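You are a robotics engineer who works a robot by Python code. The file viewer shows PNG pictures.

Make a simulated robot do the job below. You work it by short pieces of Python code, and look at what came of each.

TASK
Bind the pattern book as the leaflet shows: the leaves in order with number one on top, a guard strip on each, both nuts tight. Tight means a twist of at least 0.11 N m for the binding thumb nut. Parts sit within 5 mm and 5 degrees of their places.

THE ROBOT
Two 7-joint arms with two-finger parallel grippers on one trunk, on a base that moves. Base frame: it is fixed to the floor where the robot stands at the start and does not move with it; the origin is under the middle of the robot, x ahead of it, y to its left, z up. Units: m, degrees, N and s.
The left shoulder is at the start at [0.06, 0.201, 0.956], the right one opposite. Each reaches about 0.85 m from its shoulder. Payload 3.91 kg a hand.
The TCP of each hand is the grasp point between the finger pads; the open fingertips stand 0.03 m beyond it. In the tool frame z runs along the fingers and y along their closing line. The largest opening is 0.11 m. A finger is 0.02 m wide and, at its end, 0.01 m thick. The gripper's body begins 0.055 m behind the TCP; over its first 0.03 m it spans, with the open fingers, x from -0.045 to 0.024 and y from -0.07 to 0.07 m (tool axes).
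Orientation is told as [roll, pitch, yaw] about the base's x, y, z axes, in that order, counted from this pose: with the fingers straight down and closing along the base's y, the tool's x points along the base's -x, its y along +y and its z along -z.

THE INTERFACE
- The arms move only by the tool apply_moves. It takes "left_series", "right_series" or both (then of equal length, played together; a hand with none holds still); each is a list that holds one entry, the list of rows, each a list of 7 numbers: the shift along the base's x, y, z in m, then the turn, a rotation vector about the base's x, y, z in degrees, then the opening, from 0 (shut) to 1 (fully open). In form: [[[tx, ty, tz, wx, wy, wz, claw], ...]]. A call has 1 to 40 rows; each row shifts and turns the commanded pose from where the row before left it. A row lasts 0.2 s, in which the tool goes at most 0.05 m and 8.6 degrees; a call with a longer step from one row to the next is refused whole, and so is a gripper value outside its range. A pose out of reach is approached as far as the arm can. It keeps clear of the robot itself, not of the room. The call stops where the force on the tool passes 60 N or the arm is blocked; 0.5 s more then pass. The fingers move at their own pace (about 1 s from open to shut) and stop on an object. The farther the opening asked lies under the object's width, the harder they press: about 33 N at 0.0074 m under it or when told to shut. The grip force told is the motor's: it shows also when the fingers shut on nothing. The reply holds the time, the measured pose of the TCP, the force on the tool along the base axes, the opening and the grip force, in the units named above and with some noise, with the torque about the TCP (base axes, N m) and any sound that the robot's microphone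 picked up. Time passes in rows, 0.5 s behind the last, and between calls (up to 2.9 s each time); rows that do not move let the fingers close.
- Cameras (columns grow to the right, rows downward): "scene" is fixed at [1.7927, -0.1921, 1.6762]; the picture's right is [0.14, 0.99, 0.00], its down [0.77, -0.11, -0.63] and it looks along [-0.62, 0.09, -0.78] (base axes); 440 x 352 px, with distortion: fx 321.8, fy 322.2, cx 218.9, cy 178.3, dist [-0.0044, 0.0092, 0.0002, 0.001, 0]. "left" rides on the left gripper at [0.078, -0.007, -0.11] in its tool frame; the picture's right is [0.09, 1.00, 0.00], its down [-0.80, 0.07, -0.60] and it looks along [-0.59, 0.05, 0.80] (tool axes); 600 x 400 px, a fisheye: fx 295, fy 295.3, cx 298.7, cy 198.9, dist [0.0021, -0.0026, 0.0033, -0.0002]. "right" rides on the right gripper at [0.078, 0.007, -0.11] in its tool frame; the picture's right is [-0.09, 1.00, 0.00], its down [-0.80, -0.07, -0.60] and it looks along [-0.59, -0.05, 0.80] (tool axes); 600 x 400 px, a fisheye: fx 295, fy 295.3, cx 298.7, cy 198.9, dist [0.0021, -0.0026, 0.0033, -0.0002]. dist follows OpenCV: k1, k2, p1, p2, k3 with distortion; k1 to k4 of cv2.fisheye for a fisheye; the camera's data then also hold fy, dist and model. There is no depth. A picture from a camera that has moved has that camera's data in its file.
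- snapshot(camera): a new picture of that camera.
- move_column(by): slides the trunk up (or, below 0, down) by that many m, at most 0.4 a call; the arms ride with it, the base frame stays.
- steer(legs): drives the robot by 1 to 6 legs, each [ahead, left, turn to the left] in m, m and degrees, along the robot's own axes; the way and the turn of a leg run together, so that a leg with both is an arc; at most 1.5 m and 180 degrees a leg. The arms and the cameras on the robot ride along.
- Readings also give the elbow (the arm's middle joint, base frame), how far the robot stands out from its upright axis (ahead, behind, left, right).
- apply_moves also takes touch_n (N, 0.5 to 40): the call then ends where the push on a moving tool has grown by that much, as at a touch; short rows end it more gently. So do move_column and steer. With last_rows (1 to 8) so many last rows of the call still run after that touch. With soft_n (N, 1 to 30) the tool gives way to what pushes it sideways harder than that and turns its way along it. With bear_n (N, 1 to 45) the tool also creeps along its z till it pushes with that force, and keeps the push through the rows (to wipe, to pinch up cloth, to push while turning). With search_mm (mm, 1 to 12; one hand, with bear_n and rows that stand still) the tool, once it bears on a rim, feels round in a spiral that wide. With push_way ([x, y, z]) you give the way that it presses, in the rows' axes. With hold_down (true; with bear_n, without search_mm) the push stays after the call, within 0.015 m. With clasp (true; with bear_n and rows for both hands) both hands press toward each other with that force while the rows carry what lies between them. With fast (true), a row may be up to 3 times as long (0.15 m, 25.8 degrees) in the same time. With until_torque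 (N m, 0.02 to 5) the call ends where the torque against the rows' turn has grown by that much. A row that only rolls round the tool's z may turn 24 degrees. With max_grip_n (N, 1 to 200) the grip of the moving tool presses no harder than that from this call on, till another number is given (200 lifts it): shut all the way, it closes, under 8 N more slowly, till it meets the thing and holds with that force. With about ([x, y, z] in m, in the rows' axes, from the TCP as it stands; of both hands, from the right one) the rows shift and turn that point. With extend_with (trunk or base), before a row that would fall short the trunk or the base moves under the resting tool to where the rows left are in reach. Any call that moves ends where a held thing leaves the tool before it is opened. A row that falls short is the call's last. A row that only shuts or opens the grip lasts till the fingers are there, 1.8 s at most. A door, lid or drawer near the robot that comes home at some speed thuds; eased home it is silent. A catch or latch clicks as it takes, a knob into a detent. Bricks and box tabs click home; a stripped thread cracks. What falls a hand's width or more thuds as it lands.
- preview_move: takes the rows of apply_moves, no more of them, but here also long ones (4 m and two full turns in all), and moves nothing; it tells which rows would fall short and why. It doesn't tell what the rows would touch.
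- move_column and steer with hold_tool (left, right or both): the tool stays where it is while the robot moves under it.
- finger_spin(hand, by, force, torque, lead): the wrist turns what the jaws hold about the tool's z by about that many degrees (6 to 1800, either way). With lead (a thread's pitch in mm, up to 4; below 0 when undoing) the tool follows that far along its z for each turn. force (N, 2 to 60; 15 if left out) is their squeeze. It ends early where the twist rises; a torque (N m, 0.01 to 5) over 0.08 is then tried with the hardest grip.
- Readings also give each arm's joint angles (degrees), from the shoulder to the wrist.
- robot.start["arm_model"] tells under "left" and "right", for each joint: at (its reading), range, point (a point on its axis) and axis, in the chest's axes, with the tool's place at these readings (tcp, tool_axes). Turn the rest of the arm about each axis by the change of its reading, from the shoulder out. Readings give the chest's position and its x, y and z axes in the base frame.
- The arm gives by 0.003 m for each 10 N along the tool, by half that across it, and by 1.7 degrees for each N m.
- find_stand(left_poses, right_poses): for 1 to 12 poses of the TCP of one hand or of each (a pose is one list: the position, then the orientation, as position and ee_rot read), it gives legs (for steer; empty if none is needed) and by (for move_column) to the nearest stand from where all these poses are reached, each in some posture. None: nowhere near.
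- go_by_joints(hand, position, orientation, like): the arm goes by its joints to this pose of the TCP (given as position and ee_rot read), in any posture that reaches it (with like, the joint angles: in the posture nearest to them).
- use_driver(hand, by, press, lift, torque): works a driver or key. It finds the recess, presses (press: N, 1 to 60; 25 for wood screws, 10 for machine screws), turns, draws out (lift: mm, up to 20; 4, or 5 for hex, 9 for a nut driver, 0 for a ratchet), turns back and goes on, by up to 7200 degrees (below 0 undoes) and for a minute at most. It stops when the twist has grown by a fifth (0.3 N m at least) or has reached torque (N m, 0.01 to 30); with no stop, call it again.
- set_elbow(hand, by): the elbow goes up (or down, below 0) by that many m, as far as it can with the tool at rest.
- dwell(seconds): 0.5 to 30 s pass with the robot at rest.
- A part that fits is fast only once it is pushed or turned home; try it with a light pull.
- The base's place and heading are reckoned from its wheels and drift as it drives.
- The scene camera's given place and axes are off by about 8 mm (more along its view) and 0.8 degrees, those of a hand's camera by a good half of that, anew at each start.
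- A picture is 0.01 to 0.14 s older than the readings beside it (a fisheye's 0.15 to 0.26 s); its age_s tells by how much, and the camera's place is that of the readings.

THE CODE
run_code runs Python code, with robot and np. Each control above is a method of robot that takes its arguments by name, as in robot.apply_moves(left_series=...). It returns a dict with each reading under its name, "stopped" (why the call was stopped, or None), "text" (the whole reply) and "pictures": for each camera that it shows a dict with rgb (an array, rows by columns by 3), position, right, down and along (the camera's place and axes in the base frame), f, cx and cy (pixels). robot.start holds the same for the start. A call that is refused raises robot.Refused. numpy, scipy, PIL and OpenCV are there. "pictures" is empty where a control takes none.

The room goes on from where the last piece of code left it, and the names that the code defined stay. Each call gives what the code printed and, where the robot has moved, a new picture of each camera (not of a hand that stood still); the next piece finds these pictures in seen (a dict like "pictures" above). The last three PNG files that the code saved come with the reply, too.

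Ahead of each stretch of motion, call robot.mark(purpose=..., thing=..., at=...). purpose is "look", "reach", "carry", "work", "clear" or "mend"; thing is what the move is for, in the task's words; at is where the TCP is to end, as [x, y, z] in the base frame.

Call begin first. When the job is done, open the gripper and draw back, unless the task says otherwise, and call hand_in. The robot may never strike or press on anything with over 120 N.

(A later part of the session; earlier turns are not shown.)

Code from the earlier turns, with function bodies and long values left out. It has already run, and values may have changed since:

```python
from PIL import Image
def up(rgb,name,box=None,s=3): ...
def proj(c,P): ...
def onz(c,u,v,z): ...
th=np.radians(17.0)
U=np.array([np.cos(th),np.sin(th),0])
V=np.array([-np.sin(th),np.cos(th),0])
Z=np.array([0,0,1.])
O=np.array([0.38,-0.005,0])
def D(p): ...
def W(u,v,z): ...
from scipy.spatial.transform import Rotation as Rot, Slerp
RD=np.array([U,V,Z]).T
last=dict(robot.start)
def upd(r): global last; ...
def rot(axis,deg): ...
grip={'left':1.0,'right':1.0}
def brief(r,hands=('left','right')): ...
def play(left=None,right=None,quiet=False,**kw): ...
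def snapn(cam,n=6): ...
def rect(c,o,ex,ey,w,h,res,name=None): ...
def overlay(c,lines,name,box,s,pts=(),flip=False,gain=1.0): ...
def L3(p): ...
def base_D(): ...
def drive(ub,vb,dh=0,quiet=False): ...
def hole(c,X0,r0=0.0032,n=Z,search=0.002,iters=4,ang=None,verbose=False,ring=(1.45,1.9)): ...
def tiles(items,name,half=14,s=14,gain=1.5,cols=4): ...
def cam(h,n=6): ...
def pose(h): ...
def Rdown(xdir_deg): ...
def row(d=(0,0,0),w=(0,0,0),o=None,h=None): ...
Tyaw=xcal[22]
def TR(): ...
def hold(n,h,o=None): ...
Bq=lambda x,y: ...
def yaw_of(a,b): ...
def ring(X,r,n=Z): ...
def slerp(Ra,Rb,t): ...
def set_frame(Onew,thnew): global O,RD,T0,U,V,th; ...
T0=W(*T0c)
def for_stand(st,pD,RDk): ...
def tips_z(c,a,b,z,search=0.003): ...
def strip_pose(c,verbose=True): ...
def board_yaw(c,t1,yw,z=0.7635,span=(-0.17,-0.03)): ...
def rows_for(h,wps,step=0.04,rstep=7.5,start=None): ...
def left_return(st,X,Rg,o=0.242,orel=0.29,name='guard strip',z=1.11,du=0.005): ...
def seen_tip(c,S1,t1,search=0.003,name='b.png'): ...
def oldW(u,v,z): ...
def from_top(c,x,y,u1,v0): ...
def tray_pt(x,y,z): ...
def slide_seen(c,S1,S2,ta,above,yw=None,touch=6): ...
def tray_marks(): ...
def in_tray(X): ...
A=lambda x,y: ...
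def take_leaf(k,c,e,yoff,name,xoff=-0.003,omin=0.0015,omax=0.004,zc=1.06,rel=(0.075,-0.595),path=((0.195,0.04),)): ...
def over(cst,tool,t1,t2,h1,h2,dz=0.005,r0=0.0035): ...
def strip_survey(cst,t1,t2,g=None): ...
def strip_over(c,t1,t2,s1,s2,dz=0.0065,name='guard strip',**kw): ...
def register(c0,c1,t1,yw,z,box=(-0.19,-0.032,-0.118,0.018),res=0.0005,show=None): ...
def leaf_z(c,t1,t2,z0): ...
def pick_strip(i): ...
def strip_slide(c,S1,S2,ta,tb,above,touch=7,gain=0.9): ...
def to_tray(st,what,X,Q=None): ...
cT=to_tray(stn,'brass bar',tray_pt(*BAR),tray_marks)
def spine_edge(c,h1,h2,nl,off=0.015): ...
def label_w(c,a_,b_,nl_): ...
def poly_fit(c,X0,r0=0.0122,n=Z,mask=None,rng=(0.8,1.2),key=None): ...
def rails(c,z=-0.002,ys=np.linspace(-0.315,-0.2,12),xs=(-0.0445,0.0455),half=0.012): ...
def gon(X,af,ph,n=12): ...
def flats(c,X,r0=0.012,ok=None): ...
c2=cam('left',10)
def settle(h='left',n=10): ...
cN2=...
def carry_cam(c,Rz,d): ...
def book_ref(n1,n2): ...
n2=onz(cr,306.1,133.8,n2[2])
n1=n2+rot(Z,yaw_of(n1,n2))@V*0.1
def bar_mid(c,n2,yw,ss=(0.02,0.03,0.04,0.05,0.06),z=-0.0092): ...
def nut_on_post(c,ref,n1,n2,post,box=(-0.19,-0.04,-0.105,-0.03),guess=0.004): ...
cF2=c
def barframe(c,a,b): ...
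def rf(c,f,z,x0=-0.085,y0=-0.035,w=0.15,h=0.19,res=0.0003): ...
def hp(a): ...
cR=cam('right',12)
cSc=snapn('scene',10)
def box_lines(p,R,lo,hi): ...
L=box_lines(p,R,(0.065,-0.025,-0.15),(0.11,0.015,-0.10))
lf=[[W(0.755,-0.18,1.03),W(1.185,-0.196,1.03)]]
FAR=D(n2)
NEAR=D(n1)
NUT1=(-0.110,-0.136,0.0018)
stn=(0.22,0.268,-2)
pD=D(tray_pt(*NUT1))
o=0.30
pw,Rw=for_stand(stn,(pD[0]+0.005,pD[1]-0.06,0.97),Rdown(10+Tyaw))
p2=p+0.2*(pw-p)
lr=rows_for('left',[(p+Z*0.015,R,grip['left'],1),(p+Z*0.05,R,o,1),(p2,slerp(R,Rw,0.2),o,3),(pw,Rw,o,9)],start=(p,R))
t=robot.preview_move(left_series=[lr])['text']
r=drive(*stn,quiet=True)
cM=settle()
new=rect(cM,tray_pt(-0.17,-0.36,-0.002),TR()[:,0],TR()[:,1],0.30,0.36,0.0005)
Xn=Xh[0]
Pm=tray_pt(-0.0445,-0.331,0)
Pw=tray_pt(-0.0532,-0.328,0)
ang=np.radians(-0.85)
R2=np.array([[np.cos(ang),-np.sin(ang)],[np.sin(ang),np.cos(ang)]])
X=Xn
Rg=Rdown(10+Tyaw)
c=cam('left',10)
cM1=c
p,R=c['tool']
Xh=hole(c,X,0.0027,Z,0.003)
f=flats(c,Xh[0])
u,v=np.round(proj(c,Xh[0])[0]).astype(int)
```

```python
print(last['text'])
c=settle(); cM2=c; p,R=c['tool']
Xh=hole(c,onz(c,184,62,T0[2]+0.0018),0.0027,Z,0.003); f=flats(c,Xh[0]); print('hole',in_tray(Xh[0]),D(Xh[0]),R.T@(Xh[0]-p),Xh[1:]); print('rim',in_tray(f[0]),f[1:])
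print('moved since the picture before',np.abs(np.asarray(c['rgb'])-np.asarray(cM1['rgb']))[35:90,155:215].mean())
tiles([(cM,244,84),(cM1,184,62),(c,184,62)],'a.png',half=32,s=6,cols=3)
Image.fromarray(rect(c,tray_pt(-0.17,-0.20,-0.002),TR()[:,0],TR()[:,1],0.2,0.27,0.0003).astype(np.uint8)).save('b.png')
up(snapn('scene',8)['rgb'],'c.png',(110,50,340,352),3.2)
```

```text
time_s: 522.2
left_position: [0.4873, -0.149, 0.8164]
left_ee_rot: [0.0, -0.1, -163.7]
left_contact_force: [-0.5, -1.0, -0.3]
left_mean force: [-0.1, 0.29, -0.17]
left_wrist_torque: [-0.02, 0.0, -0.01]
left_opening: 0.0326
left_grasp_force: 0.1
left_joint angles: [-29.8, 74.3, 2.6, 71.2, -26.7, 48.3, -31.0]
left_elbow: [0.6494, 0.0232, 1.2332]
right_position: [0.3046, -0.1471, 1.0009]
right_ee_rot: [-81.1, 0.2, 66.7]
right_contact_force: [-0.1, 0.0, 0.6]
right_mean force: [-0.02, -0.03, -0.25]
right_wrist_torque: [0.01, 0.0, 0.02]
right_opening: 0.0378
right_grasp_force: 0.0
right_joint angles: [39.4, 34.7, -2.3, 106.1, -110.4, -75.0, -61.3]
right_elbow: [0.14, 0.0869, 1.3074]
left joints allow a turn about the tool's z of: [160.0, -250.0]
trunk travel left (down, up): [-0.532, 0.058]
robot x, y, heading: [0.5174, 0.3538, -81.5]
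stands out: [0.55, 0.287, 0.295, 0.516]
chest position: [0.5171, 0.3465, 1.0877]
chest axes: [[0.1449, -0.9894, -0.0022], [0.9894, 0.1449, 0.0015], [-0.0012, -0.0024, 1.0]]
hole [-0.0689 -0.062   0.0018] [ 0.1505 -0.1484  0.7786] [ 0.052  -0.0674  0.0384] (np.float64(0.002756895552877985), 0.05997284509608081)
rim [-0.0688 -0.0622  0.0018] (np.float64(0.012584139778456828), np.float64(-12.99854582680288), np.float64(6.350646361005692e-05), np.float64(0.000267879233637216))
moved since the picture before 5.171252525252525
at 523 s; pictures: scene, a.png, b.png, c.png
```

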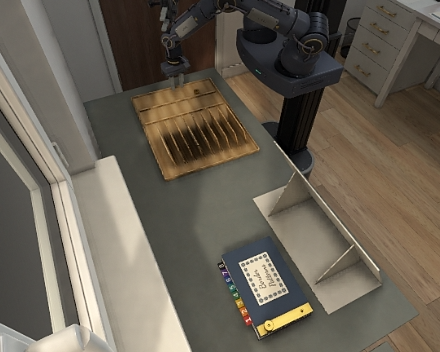

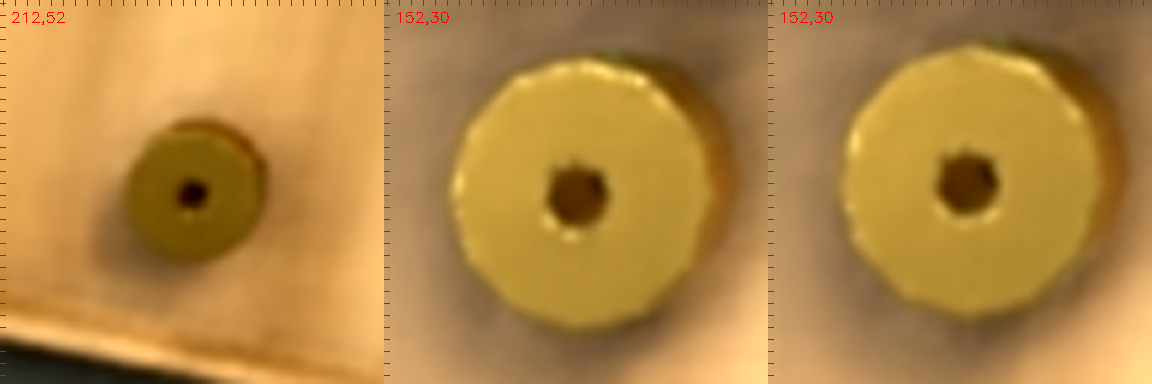

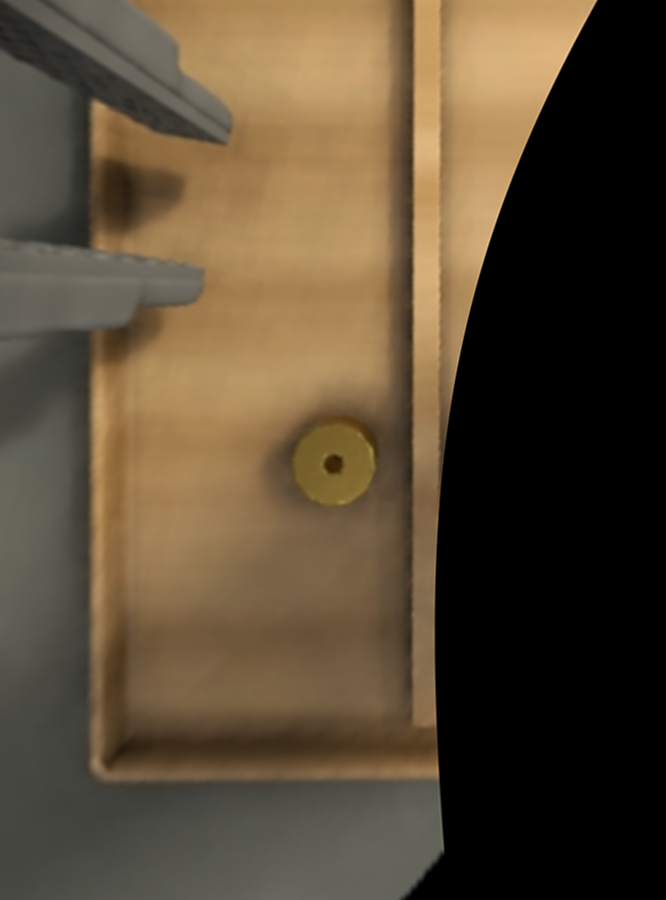

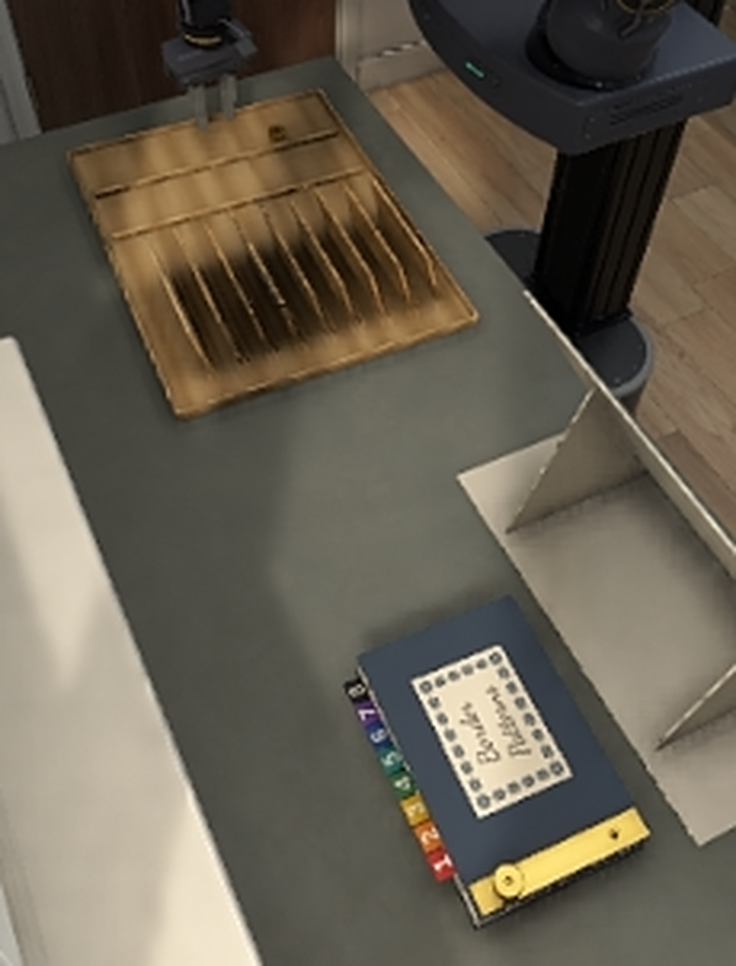

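```python
c=settle(); Xh2=hole(c,Xh[0],0.0027,Z,0.003); print('px shift',proj(c,Xh2[0])-proj(cM2,Xh[0]))
if np.linalg.norm(proj(c,Xh2[0])-proj(cM2,Xh[0]))<0.6:
    X=Xh2[0]; p,R=c['tool']; pg=X+Z*0.038
    robot.mark(purpose='reach',thing='second binding thumb nut, at its new place',at=L3(X+Z*0.022))
    play(left=rows_for('left',[(p+(pg-p)*0.35+Z*0.005,Rg,0.3,1),(p+(pg-p)*0.78+Z*0.005,Rg,0.3,1),(pg,Rg,0.3,1)],start=(p,R))+hold(2,'left',0.3))
    c=cam('left',10); cM3=c; p,R=c['tool']
    Xh=hole(c,X,0.0027,Z,0.003); f=flats(c,Xh[0]); print('hole',R.T@(Xh[0]-p),Xh[1:]); print('rim',R.T@(f[0]-p),f[1:])
    u,v=np.round(proj(c,Xh[0])[0]).astype(int)
    overlay(c,[gon(Xh[0],0.024,f[2]),ring(Xh[0],0.0026)],'a.png',(u-40,v-45,u+40,v+35),10,gain=1.3)
```

```text
px shift [[-0.0235  0.0727]]
t 524.3 stopped: None
  left D [ 0.1497 -0.1465  0.8159] rot [0.0, 0.0, -164.2] F [0.9, 0.1, 0.8] T [-0.01, 0.0, -0.03] open 0.0326 grip 0.1 
     q [-32.6, 65.6, -0.6, 93.9, -29.1, 35.0, -24.2] elbow [ 0.3064 -0.0561  1.2764]
  > left joints allow a turn about the tool's z of: [170.0, -260.0]
hole [0.0009 0.0019 0.0369] (np.float64(0.002565657392887131), 0.03996725978470561)
rim [0.001  0.0018 0.0369] (np.float64(0.012187244265721592), np.float64(11.447337384011247), np.float64(7.728654936123034e-05), np.float64(0.0004485682472578075))
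at 524 s; pictures: scene, left, a.png
```

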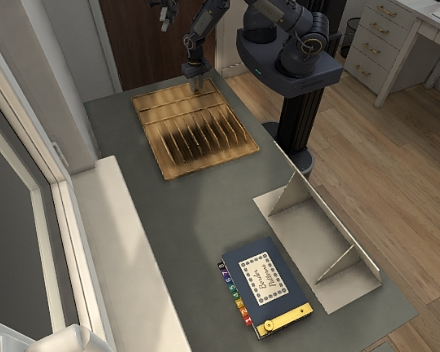

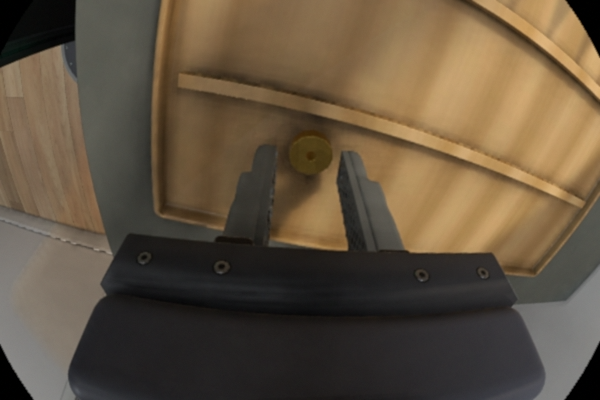

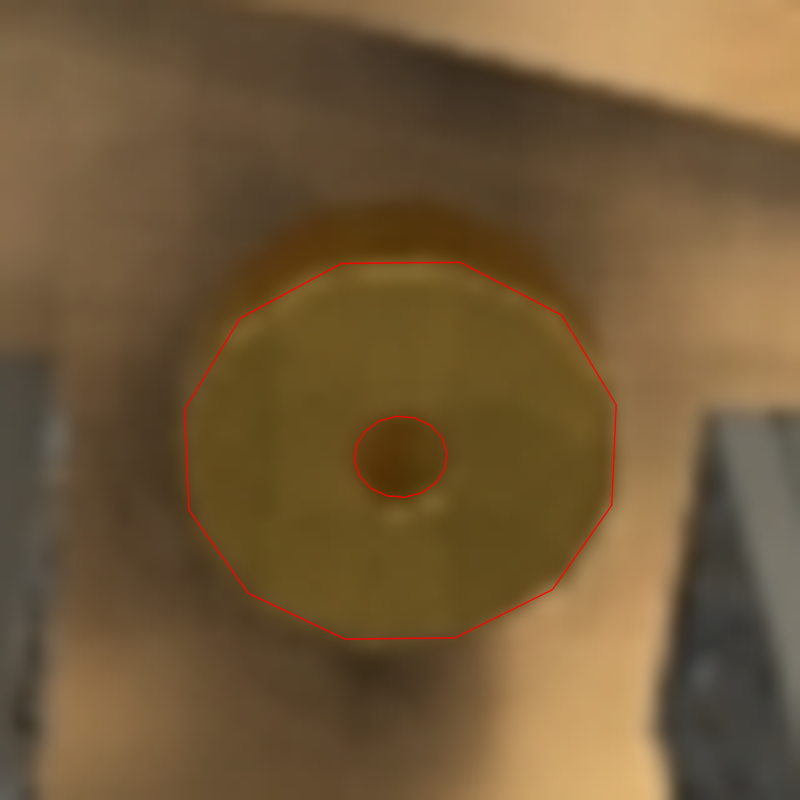

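```python
d=R@np.array([0.001,0.0019,0.0369-0.0218]); Rg2=rot(Z,3.5)@R
r=play(left=rows_for('left',[(p+d*[1,1,0.35],Rg2,0.3,1),(p+d,Rg2,0.3,2)],start=(p,R)),touch_n=5,quiet=True)
if r['stopped']: brief(r,['left'])
else:
    r=play(left=[row(o=0.0)],max_grip_n=35)
    c=cam('left',10); cM4=c; p,R=c['tool']
    Xh=hole(c,p+R@np.array([0,0,0.0218]),0.0027,Z,0.003); f=flats(c,Xh[0]); print('hole',R.T@(Xh[0]-p),Xh[1:],'rim',R.T@(f[0]-p),f[1:],'nut top by base z',p[2]-(T0[2]+0.0018))
    tiles([(cN2,308,168),(c,308,168)],'a.png',half=34,s=8,cols=2)
```

```text
t 526.2 stopped: None
  left D [ 0.1495 -0.1482  0.7997] rot [-0.2, 0.1, -160.7] F [0.2, -0.1, -1.0] T [0.04, -0.02, -0.02] open 0.0238 grip 32.6 
     q [-32.7, 67.7, -1.8, 92.9, -28.3, 33.7, -21.5] elbow [ 0.2983 -0.059   1.2676]
  > left joints allow a turn about the tool's z of: [170.0, -260.0]
hole [ 0.0002 -0.0001  0.0218] (np.float64(0.0025955895282443035), 0.043227195072264586) rim [0.0002 0.0001 0.0218] (np.float64(0.012092887689122145), np.float64(-9.863533110096528), np.float64(0.00022179443773476002), np.float64(0.0004801049703059693)) nut top by base z 0.021964840256847196
at 526 s; pictures: scene, left, a.png
```

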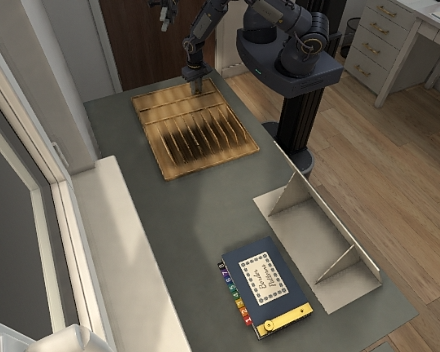

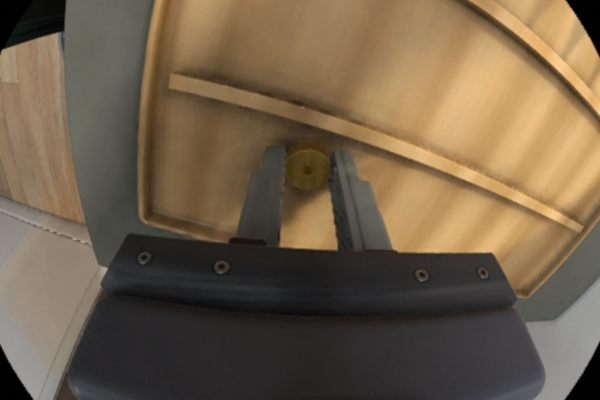

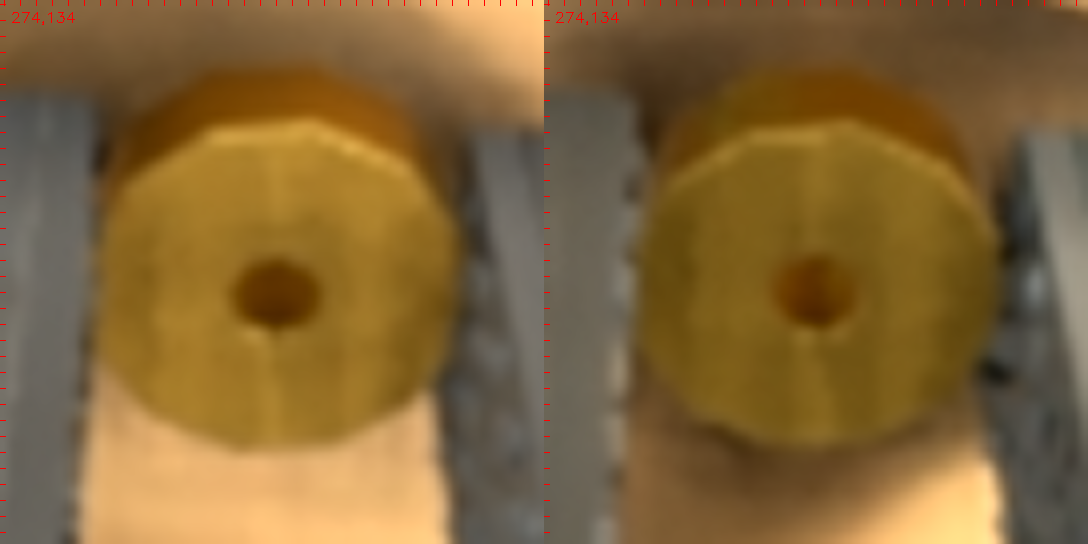

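```python
NT=np.array([0.0002,0.0,0.0218])
stb=(0.785,0.257,-2); p,R=pose('left')
pw,Rw=for_stand(stb,(1.126,-0.355,0.95),Rdown(90+Tyaw-1.5))
robot.mark(purpose='carry',thing='second binding thumb nut',at=L3(W(NEAR[0],NEAR[1],0.836)))
lr=rows_for('left',[(p+Z*0.02,R,0,1),(p+Z*0.10+U*0.02-V*0.01,slerp(R,Rw,0.15),0,2),(p+0.3*(pw-p)*[1,1,0]+Z*0.15,slerp(R,Rw,0.42),0,3),(pw,Rw,0,8)],start=(p,R))
t=robot.preview_move(left_series=[lr])['text']; assert t.startswith('every row'),t
play(left=lr)
assert last['left_opening']>0.021
r=drive(*stb,quiet=True); print(r['stopped'])
c=settle(); cP=c
overlay(c,[ring(W(*NEAR),0.0035),ring(W(*FAR),0.0035)],'b.png',(260,0,380,200),5)
```

```text
t 529.6 stopped: None
  left D [ 0.5653 -0.3386  0.9525] rot [0.1, 0.2, -84.7] F [-0.6, -0.8, -0.2] T [-0.01, 0.02, 0.03] open 0.0238 grip 33.2 
     q [5.6, 49.4, -15.9, 60.5, -8.2, 66.0, -15.6] elbow [ 0.5125 -0.0592  1.2865]
  > left joints allow a turn about the tool's z of: [170.0, -210.0]
leg [-0.004  0.564 -0.493] base [ 0.7784  0.2567 -2.107 ]
None
at 534 s; pictures: scene, right, left, b.png
```

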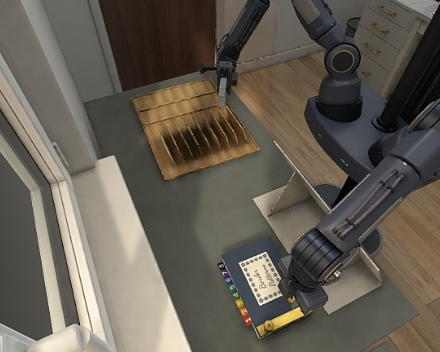

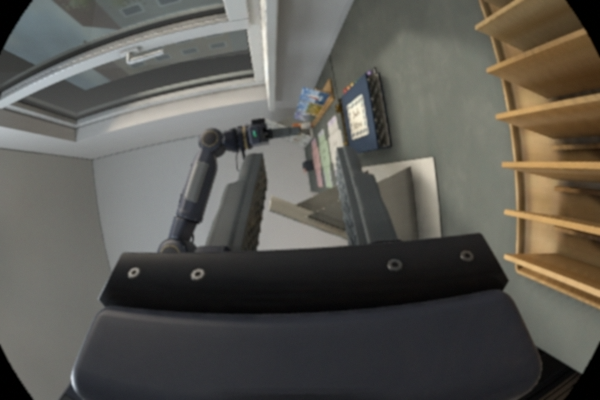

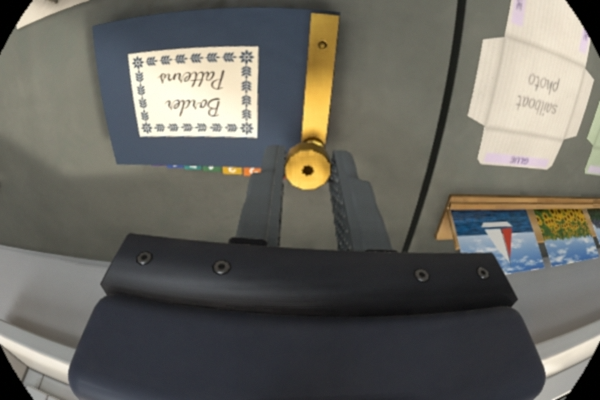

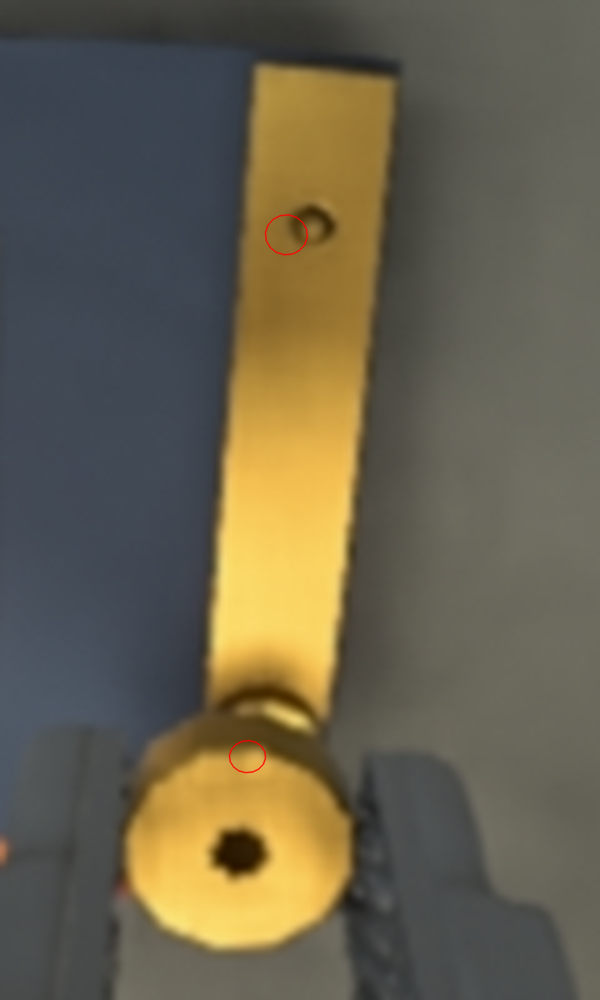

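```python
c=cP; n1=onz(c,321.5,45.3,0.8086); print(D(n1))
n2=n1-rot(Z,-4.5)@V*0.1
cr=register(book_ref(n1,n2),c,n1,-4.5,n1[2]-0.0122,box=(-0.19,-0.04,-0.105,0.005)); 
ywb=-4.5-yaw_of(cr['tool'][1][:,0],0*n1)+yaw_of(c['tool'][1][:,0],0*n1); print('book yaw',ywb)
ev=rot(Z,ywb)@V; n2=n1-ev*0.1
p,R=c['tool']; Rg=Rdown(90+ywb); pg=n1+Z*0.056-ev*0.008
lr=rows_for('left',[(p+(pg-p)*[0.5,0.5,0.5],Rg,0,1),(p+(pg-p)*[0.88,0.88,0.88],Rg,0,1),(pg,Rg,0,1)],start=(p,R))+hold(2,'left')
print(robot.preview_move(left_series=[lr])['text'])
play(left=lr)
c=cam('left',12); cS2=c; p,R=c['tool']
u,v=np.round(proj(c,n1)[0]).astype(int)
overlay(c,[ring(n1,0.0016),ring(n1-Z*0.010,0.0035)],'a.png',(u-40,v-30,u+40,v+115),7,gain=1.0)
tiles([(c,u,v-4)],'b.png',half=16,s=24,cols=1)
```

```text
[ 1.1316 -0.3061  0.8086]
registered: shift [-0.35  0.3  -0.96] turn -0.13 misfit 0.11
book yaw -4.366558900866605
every row is in reach
t 534.7 stopped: None
  left D [ 1.1307 -0.3141  0.8638] rot [0.0, 0.0, -84.5] F [-0.3, -0.4, -1.0] T [0.01, 0.0, 0.04] open 0.0238 grip 33.3 
     q [9.7, 51.1, -16.1, 73.8, -8.4, 49.6, -16.4] elbow [ 1.0818 -0.0759  1.2714]
  > left joints allow a turn about the tool's z of: [180.0, -220.0]
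at 535 s; pictures: scene, left, a.png, b.png
```

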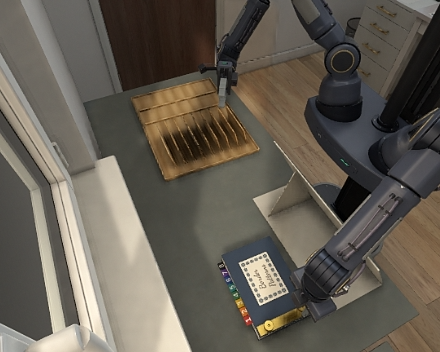

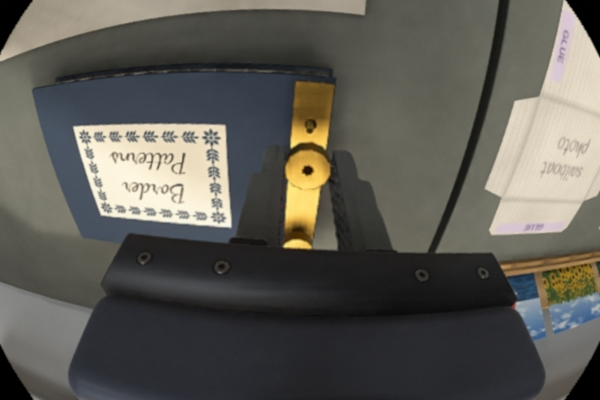

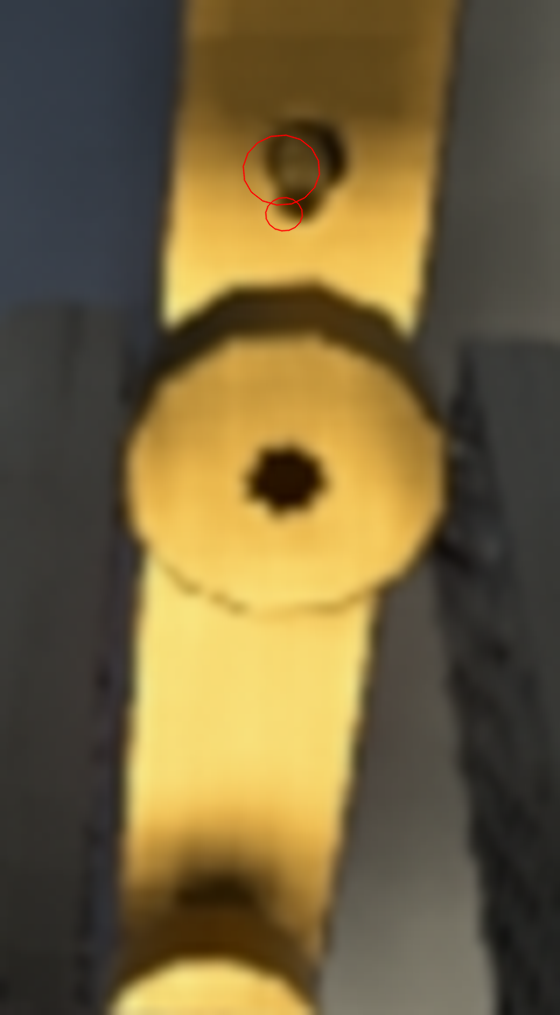

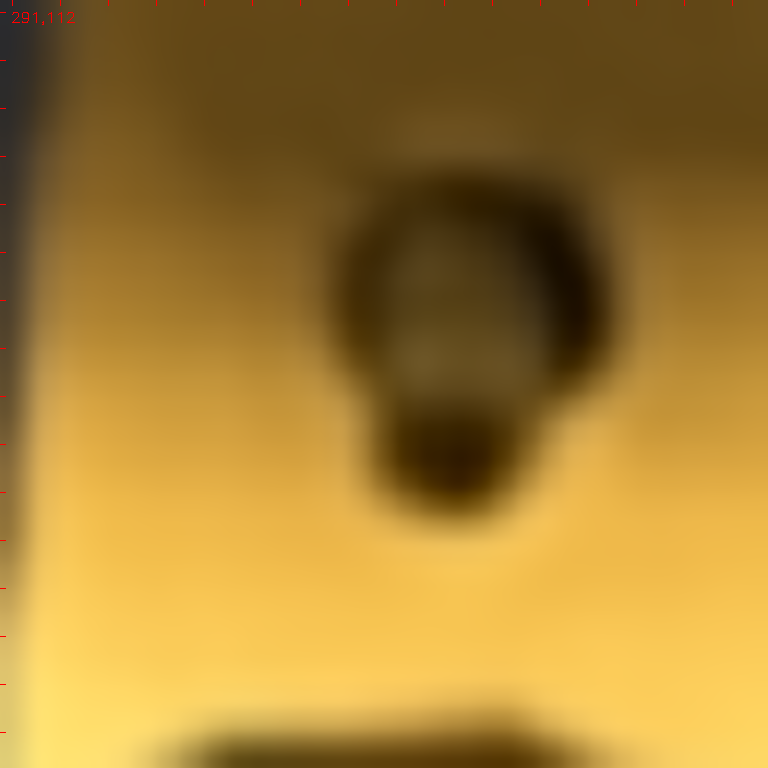

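```python
BOX=(-0.19,-0.04,-0.075,0.005)
cr=register(book_ref(n1,n2),cS2,n1,yaw_of(n1,n2),n1[2]-0.0122,box=(-0.19,-0.04,-0.10,0.005)); p,R=cr['tool']
tp=onz(cr,309.25,130.7,n1[2]); print('by label',R.T@(n1-p),'direct',R.T@(tp-p),'raw',cS2['tool'][1].T@(onz(cS2,309.25,130.7,n1[2])-cS2['tool'][0]))
Xh=hole(cS2,cS2['tool'][0]+cS2['tool'][1]@NT,0.0027,Z,0.001); f=flats(cS2,Xh[0]); p_,R_=cS2['tool']; print('nut',R_.T@(Xh[0]-p_),R_.T@(f[0]-p_))
n2=n2+(tp-n1); n1=tp; cRef2=cr
NB=np.array([0.0003,0.0,0.0330]); d=n1+Z*0.0035-(p+R@NB); dD=RD.T@d; print(dD*1e3)
assert np.hypot(dD[0],dD[1])<0.012 and -0.026<dD[2]<-0.014
play(left=[row((dD[0]*0.65,dD[1]*0.65,dD[2]*0.4),o=0),row((dD[0]*0.35,dD[1]*0.35,dD[2]*0.42),o=0),row((0,0,dD[2]*0.18),o=0)]+hold(2,'left'))
c=register(cRef2,cam('left',10),n1,yaw_of(n1,n2),n1[2]-0.0122,box=BOX); cO=c
p,R=c['tool']; e=RD.T@(p+R@NB-n1); print('nut bottom minus tip',e*1e3)
```

```text
registered: shift [-1.28 -1.76 -0.33] turn 0.09 misfit 0.18
by label [0.008  0.0011 0.0561] direct [0.0075 0.001  0.0561] raw [0.0074 0.0011 0.0564]
nut [ 0.0001 -0.0002  0.0218] [ 0.0002 -0.0002  0.0218]
[  1.6191   7.1118 -19.5889]
t 535.8 stopped: None
  left D [ 1.1317 -0.3051  0.8439] rot [0.0, 0.0, -84.5] F [0.4, -1.5, 1.0] T [0.01, -0.01, 0.0] open 0.0238 grip 33.0 
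     q [10.8, 52.6, -16.1, 75.2, -8.4, 46.5, -16.7] elbow [ 1.0831 -0.082   1.2633]
  > left joints allow a turn about the tool's z of: [180.0, -230.0]
registered: shift [-2.25 -0.89  0.1 ] turn 0.11 misfit 0.12
nut bottom minus tip [-0.5813 -0.1216  1.7566]
at 536 s; pictures: scene, left
```

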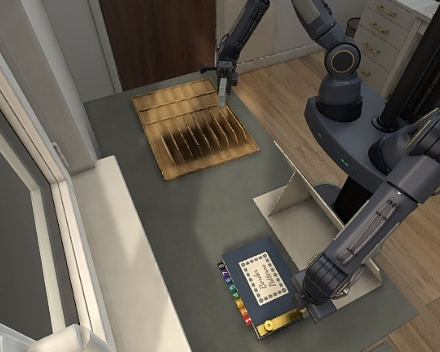

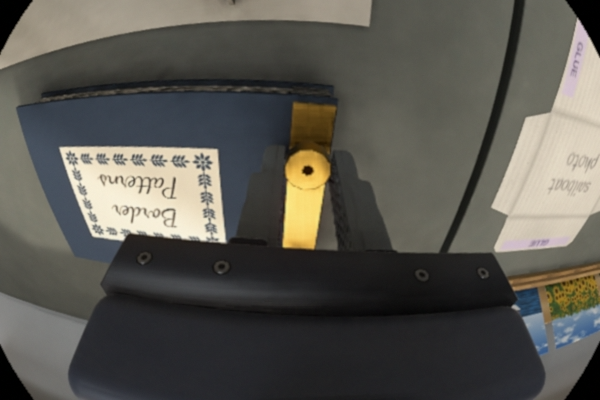

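```python
robot.mark(purpose='carry',thing='second binding thumb nut onto the near post',at=L3(n1+Z*0.028))
r=play(left=[row((0.0007,0.0001,-0.0008),o=0)]+[row((0,0,-0.0011),o=0)]*8,touch_n=3)
c=register(cRef2,settle(),n1,yaw_of(n1,n2),n1[2]-0.0122,box=BOX); cO2=c
p,R=c['tool']; e=RD.T@(p+R@NT-n1); print('nut top minus tip',e*1e3, last['left_mean force'])
tiles([(cS2,308,168),(cO2,308,168)],'a.png',half=34,s=8,cols=2)
```

```text
t 537.0 stopped: stopped in row 3 (left hand): the force on the tool changed by as much as was asked; the commanded pose now lies on the row's line, as far along as the tool got
  left D [ 1.1332 -0.3056  0.8426] rot [0.0, 0.0, -84.5] F [-0.7, -0.2, -0.1] T [-0.01, 0.01, 0.0] open 0.0238 grip 32.9 
     q [11.0, 52.7, -16.0, 74.9, -8.4, 46.5, -16.9] elbow [ 1.0849 -0.0835  1.2628]
  > left joints allow a turn about the tool's z of: [180.0, -230.0]
  > stopped in row 3 (left hand): the force on the tool changed by as much as was asked; the commanded pose now lies on the row's line, as far along as the tool got
registered: shift [-2.12 -2.14 -0.61] turn 0.1 misfit 0.11
nut top minus tip [ 1.2626 -1.0111 12.2212] [0.13, 0.3, -0.84]
at 538 s; pictures: scene, a.png
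```

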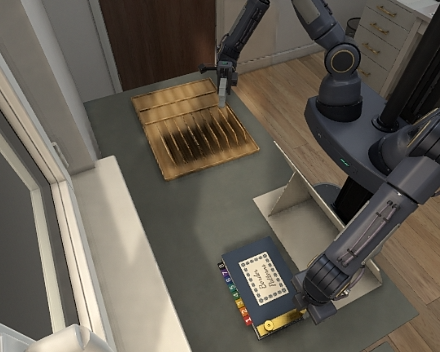

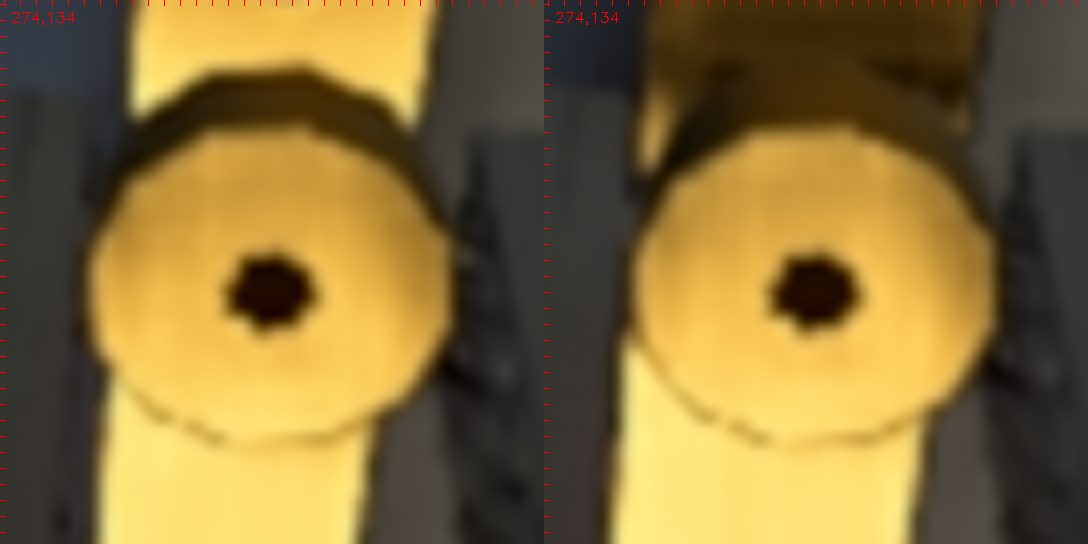

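```python
r=play(left=[row((-0.0009,0.0008,0.0005),o=0)]+hold(2,'left'),quiet=True)
c=register(cRef2,cam('left',10),n1,yaw_of(n1,n2),n1[2]-0.0122,box=BOX)
p,R=c['tool']; e=RD.T@(p+R@np.array([0.0002,-0.0002,0.0218])-n1); print('nut top minus tip',e*1e3, last['left_mean force']); brief(last,['left'])
```

```text
registered: shift [-0.77 -0.89  0.46] turn 0.1 misfit 0.13
nut top minus tip [-0.6174 -0.0016 12.2369] [-0.06, 0.32, -0.3]
t 538.2 stopped: None
  left D [ 1.1329 -0.3053  0.843 ] rot [0.1, 0.0, -84.5] F [-0.6, -0.2, -0.7] T [0.01, -0.01, 0.0] open 0.0238 grip 33.2 
     q [10.8, 52.6, -16.1, 75.3, -8.4, 46.3, -16.7] elbow [ 1.0839 -0.0842  1.2625]
  > left joints allow a turn about the tool's z of: [180.0, -230.0]
at 538 s; pictures: scene
```

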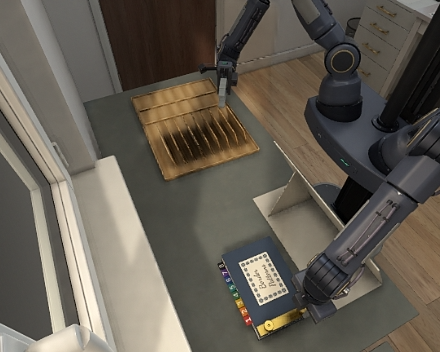

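```python
r=play(left=[row((0.0,0.0004,-0.001),o=0)]+[row((0,0,-0.0011),o=0)]*7,touch_n=3.5)
c=register(cRef2,settle(),n1,yaw_of(n1,n2),n1[2]-0.0122,box=BOX); cO3=c
p,R=c['tool']; e=RD.T@(p+R@np.array([0.0002,-0.0002,0.0218])-n1); print('nut top minus tip',e*1e3, last['left_mean force'])
tiles([(cS2,308,168),(cO3,308,168)],'a.png',half=34,s=8,cols=2)
```

```text
t 540.1 stopped: stopped in row 7 (left hand): the force on the tool changed by as much as was asked; the commanded pose now lies on the row's line, as far along as the tool got
  left D [ 1.1328 -0.3052  0.8377] rot [0.0, 0.0, -84.3] F [0.0, 0.7, -1.3] T [0.02, 0.02, -0.04] open 0.0238 grip 33.4 
     q [11.2, 53.3, -16.0, 75.2, -8.4, 45.8, -16.8] elbow [ 1.0873 -0.0856  1.261 ]
  > left joints allow a turn about the tool's z of: [180.0, -230.0]
  > stopped in row 7 (left hand): the force on the tool changed by as much as was asked; the commanded pose now lies on the row's line, as far along as the tool got
registered: shift [-1.32 -0.73  0.26] turn 0.13 misfit 0.14
nut top minus tip [0.0213 0.3483 6.4058] [-0.45, -0.68, -1.24]
at 541 s; pictures: scene, left, a.png
```

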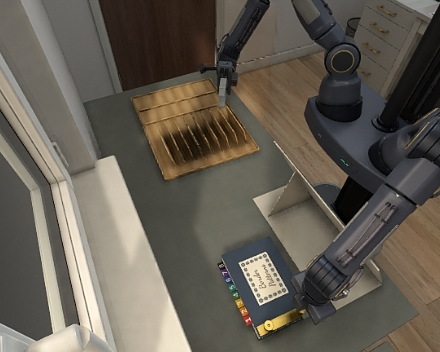

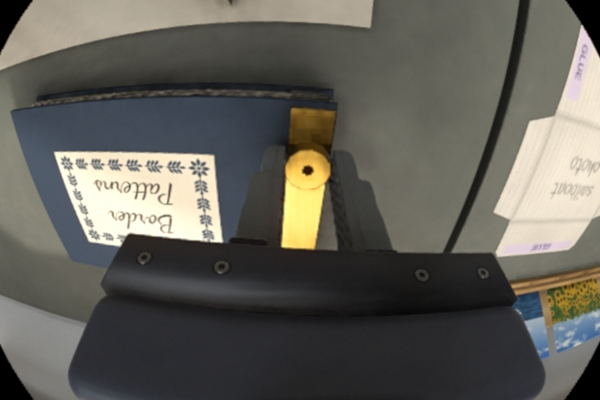

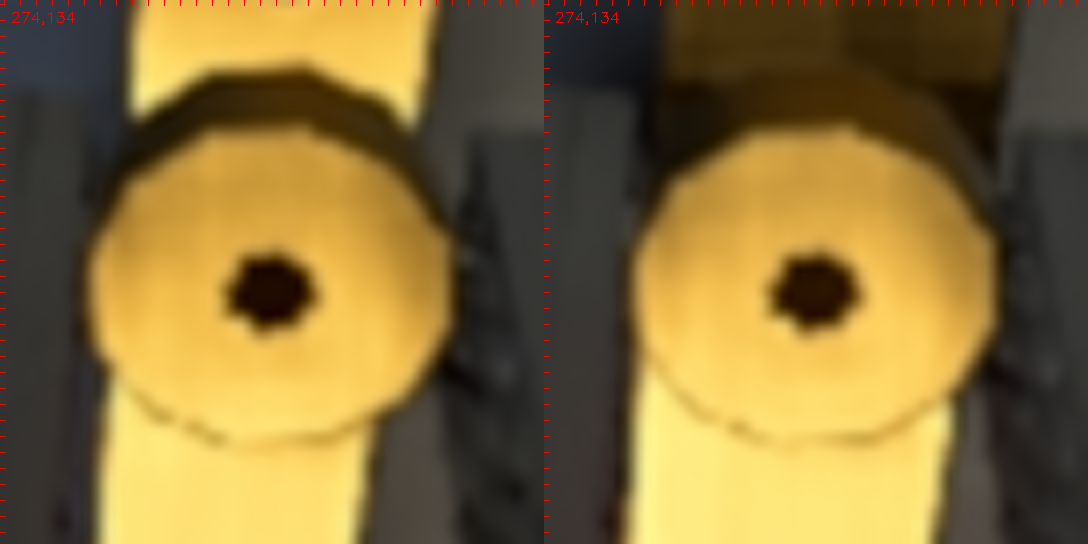

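```python
robot.mark(purpose='work',thing='second binding thumb nut',at=L3(pose('left')[0]-Z*0.004))
r=play(left=hold(4,'left',0),bear_n=4)
r=upd(robot.finger_spin(hand='left',by=1800,force=15,torque=0.17,lead=1.0)); print(r['text'])
c=settle(); cF3=c
nut_on_post(c,cRef2,n1,n2,n1,box=BOX,guess=0.0025)
tiles([(cF2,308,168),(c,308,168)],'a.png',half=34,s=8,cols=2)
```

```text
t 541.6 stopped: None
  left D [ 1.1329 -0.3054  0.8377] rot [0.0, 0.0, -84.3] F [-0.3, 1.4, 4.3] T [0.03, 0.07, -0.01] open 0.0238 grip 32.6 
     q [11.2, 53.4, -16.0, 75.0, -8.3, 45.9, -16.8] elbow [ 1.0873 -0.0856  1.261 ]
  > left joints allow a turn about the tool's z of: [180.0, -230.0]
time_s: 600.9
left_position: [1.516, -0.0556, 0.8348]
left_ee_rot: [-1.2, 0.0, 115.6]
left_contact_force: [1.0, -0.3, -0.1]
left_mean force: [-0.42, -0.26, -0.22]
left_wrist_torque: [0.0, -0.01, 0.01]
left_opening: 0.0378
left_grasp_force: 0.1
left_joint angles: [30.9, 54.2, 18.9, 74.7, -45.1, 54.1, -154.9]
left_elbow: [1.5037, 0.1977, 1.2262]
right_position: [0.8511, -0.0604, 1.0009]
right_ee_rot: [-81.0, 0.1, 66.2]
right_contact_force: [0.3, -0.4, -1.0]
right_mean force: [-0.16, 0.02, 0.2]
right_wrist_torque: [0.02, 0.01, -0.03]
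right_opening: 0.0378
right_grasp_force: 0.0
right_joint angles: [39.4, 34.7, -2.3, 106.0, -110.4, -75.1, -61.3]
right_elbow: [0.6864, 0.1716, 1.304]
trunk travel left (down, up): [-0.532, 0.058]
robot x, y, heading: [1.0681, 0.437, -82.1]
stands out: [0.646, 0.287, 0.474, 0.515]
chest position: [1.068, 0.4308, 1.0887]
chest axes: [[0.1362, -0.9907, -0.0021], [0.9907, 0.1362, 0.0001], [0.0002, -0.0021, 1.0]]
fingers rolled: 1060.0
strokes: 7
registered: shift [-3.11 -1.19 -0.46] turn 0.2 misfit 0.2
nut top over tip (hole, rim) mm [np.float64(4.21), np.float64(3.83)] side miss [-0.27 -0.11] nut top in tool [-0.0001  0.0003  0.0225]
at 601 s; pictures: scene, left, a.png
```

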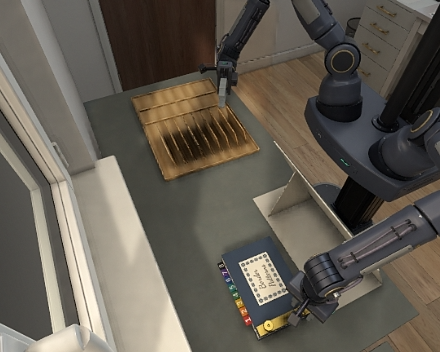

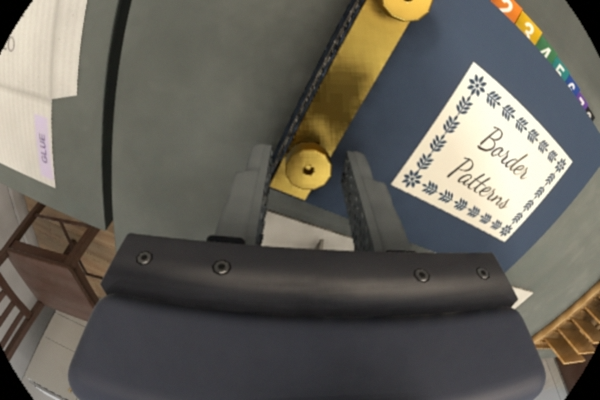

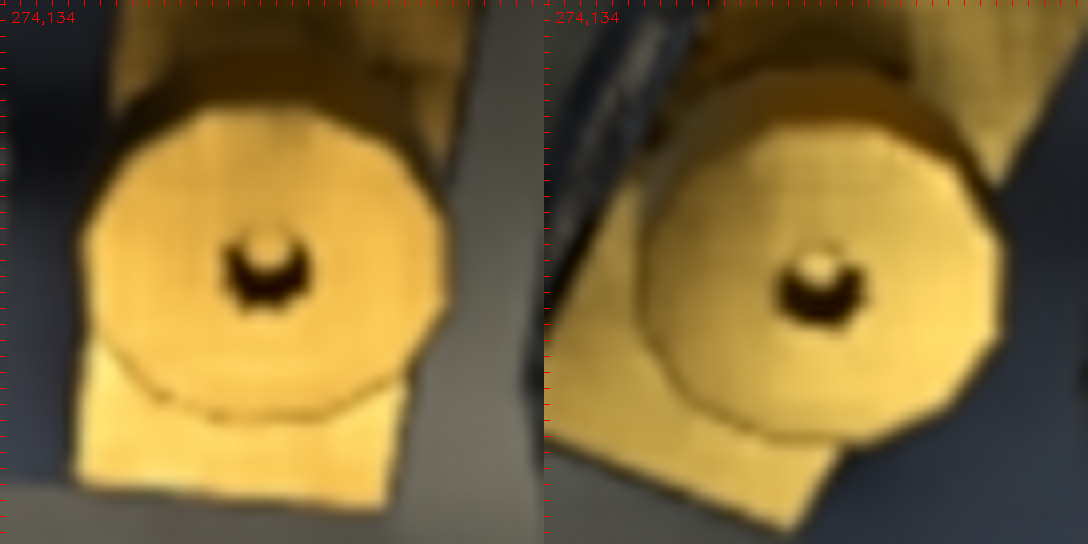

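```python
o=last['left_opening']/0.11; grip['left']=o
p,R=pose('left'); Rg=Rdown(90+ywb); print(np.degrees(Rot.from_matrix(Rg@R.T).as_rotvec()))
ax=-R[:,2]; lr=[[0,0,0,*L3(ax*160/8),float(o)]]*8
print(robot.preview_move(left_series=[lr])['text'])
r=play(left=lr)
```

```text
[ -1.5127  -0.4903 160.0318]
every row is in reach
t 603.6 stopped: None
  left D [ 1.1326 -0.308   0.836 ] rot [0.9, 0.6, -84.4] F [-0.5, -0.2, -0.1] T [0.04, 0.0, -0.01] open 0.0378 grip 0.1 
     q [11.8, 53.8, -14.3, 74.2, -11.7, 46.6, -14.2] elbow [ 1.0873 -0.0835  1.2552]
  > left joints allow a turn about the tool's z of: [180.0, -220.0]
at 604 s; pictures: scene, left
```

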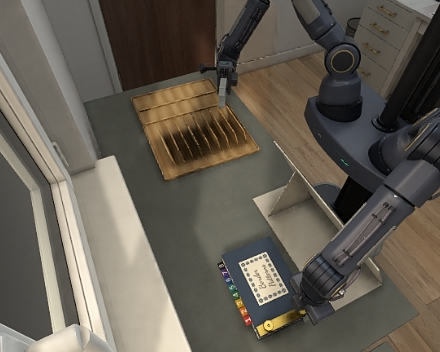

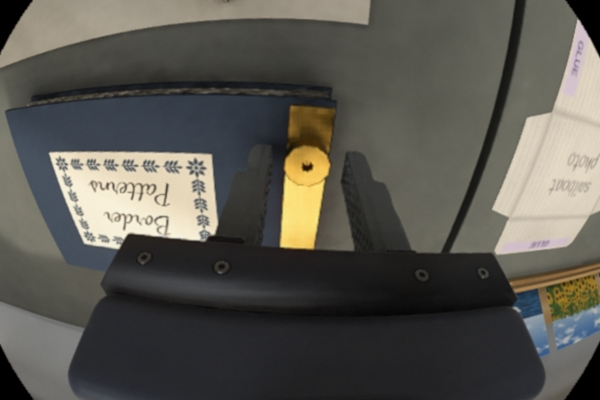

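```python
c=settle(); cr,Xt=nut_on_post(c,cRef2,n1,n2,n1,box=BOX,guess=0.0035); p,R=cr['tool']
Rg=Rdown(90+ywb); pg=np.r_[n1[:2],Xt[2]+0.0222]; print('shift',RD.T@(pg-p)*1e3,'turn',np.degrees(Rot.from_matrix(Rg@c['tool'][1].T).as_rotvec()))
tiles([(cF2,308,168),(c,308,168)],'a.png',half=34,s=8,cols=2)
```

```text
registered: shift [-2.64  0.39 -0.95] turn 0.21 misfit 0.32
nut top over tip (hole, rim) mm [np.float64(3.84), np.float64(3.31)] side miss [0.19 0.02] nut top in tool [ 0.0007 -0.0011  0.0235]
shift [-0.8374  0.9789 -1.3056] turn [-0.7262  0.9744 -0.1694]
at 604 s; pictures: scene, a.png
```

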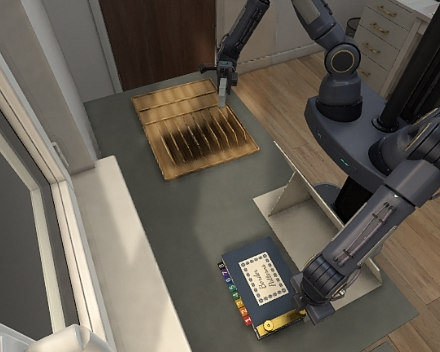

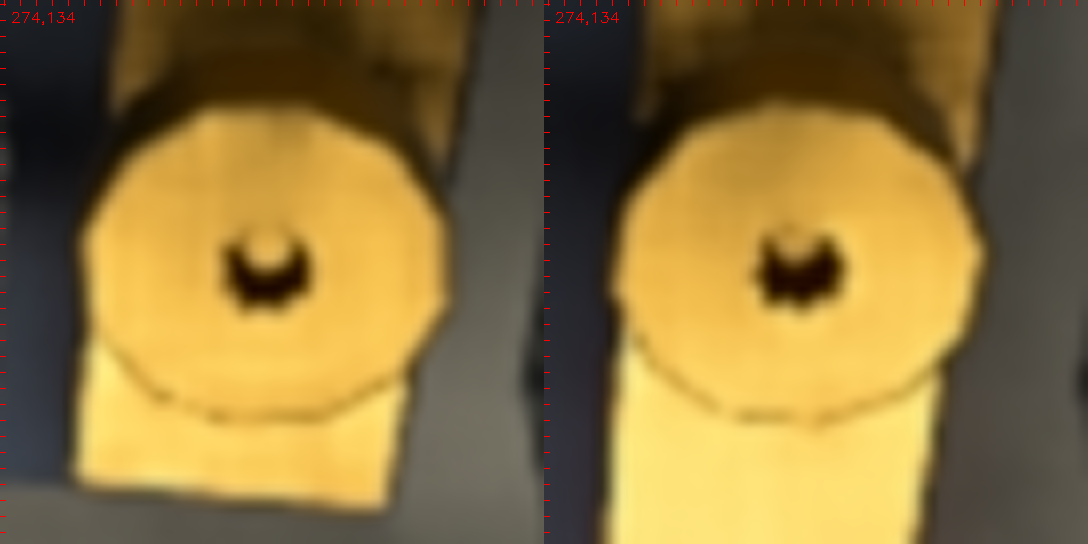

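```python
d=(pg-p)*0.85; w=np.degrees(Rot.from_matrix(Rg@c['tool'][1].T).as_rotvec())
play(left=[[*L3(d),*L3(w),float(o)]],quiet=True)
r=upd(robot.finger_spin(hand='left',by=900,force=15,torque=0.17,lead=1.0)); print(r['text'])
c=settle(); cF4=c
nut_on_post(c,cRef2,n1,n2,n1,box=BOX,guess=0.0025)
tiles([(cF2,308,168),(c,308,168)],'a.png',half=34,s=8,cols=2)
```

```text
time_s: 639.2
left_position: [1.5148, -0.054, 0.834]
left_ee_rot: [0.7, 0.6, -69.7]
left_contact_force: [0.4, 0.3, 0.0]
left_mean force: [-0.22, 0.14, -0.57]
left_wrist_torque: [0.0, 0.02, -0.01]
left_opening: 0.0376
left_grasp_force: 0.0
left_joint angles: [10.7, 53.9, -16.7, 74.5, -8.3, 46.4, -2.0]
left_elbow: [1.4268, 0.1513, 1.2587]
right_position: [0.851, -0.0604, 1.0008]
right_ee_rot: [-81.0, 0.1, 66.2]
right_contact_force: [-0.5, -0.6, -0.3]
right_mean force: [0.03, 0.1, -0.04]
right_wrist_torque: [-0.04, 0.01, 0.01]
right_opening: 0.0378
right_grasp_force: 0.0
right_joint angles: [39.4, 34.7, -2.3, 106.0, -110.4, -75.1, -61.3]
right_elbow: [0.6864, 0.1716, 1.304]
trunk travel left (down, up): [-0.532, 0.058]
robot x, y, heading: [1.0681, 0.437, -82.1]
stands out: [0.599, 0.287, 0.436, 0.515]
chest position: [1.0679, 0.4307, 1.0887]
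chest axes: [[0.1362, -0.9907, -0.0022], [0.9907, 0.1362, 0.0002], [0.0001, -0.0022, 1.0]]
fingers rolled: 381.0
strokes: 5
stopped: the twist at the wrist rose to the torque asked for
registered: shift [-2.36 -2.03  0.47] turn 0.39 misfit 0.12
nut top over tip (hole, rim) mm [np.float64(3.0), np.float64(2.49)] side miss [0.28 0.1 ] nut top in tool [-0.001  -0.0003  0.024 ]
at 640 s; pictures: scene, left, a.png
```

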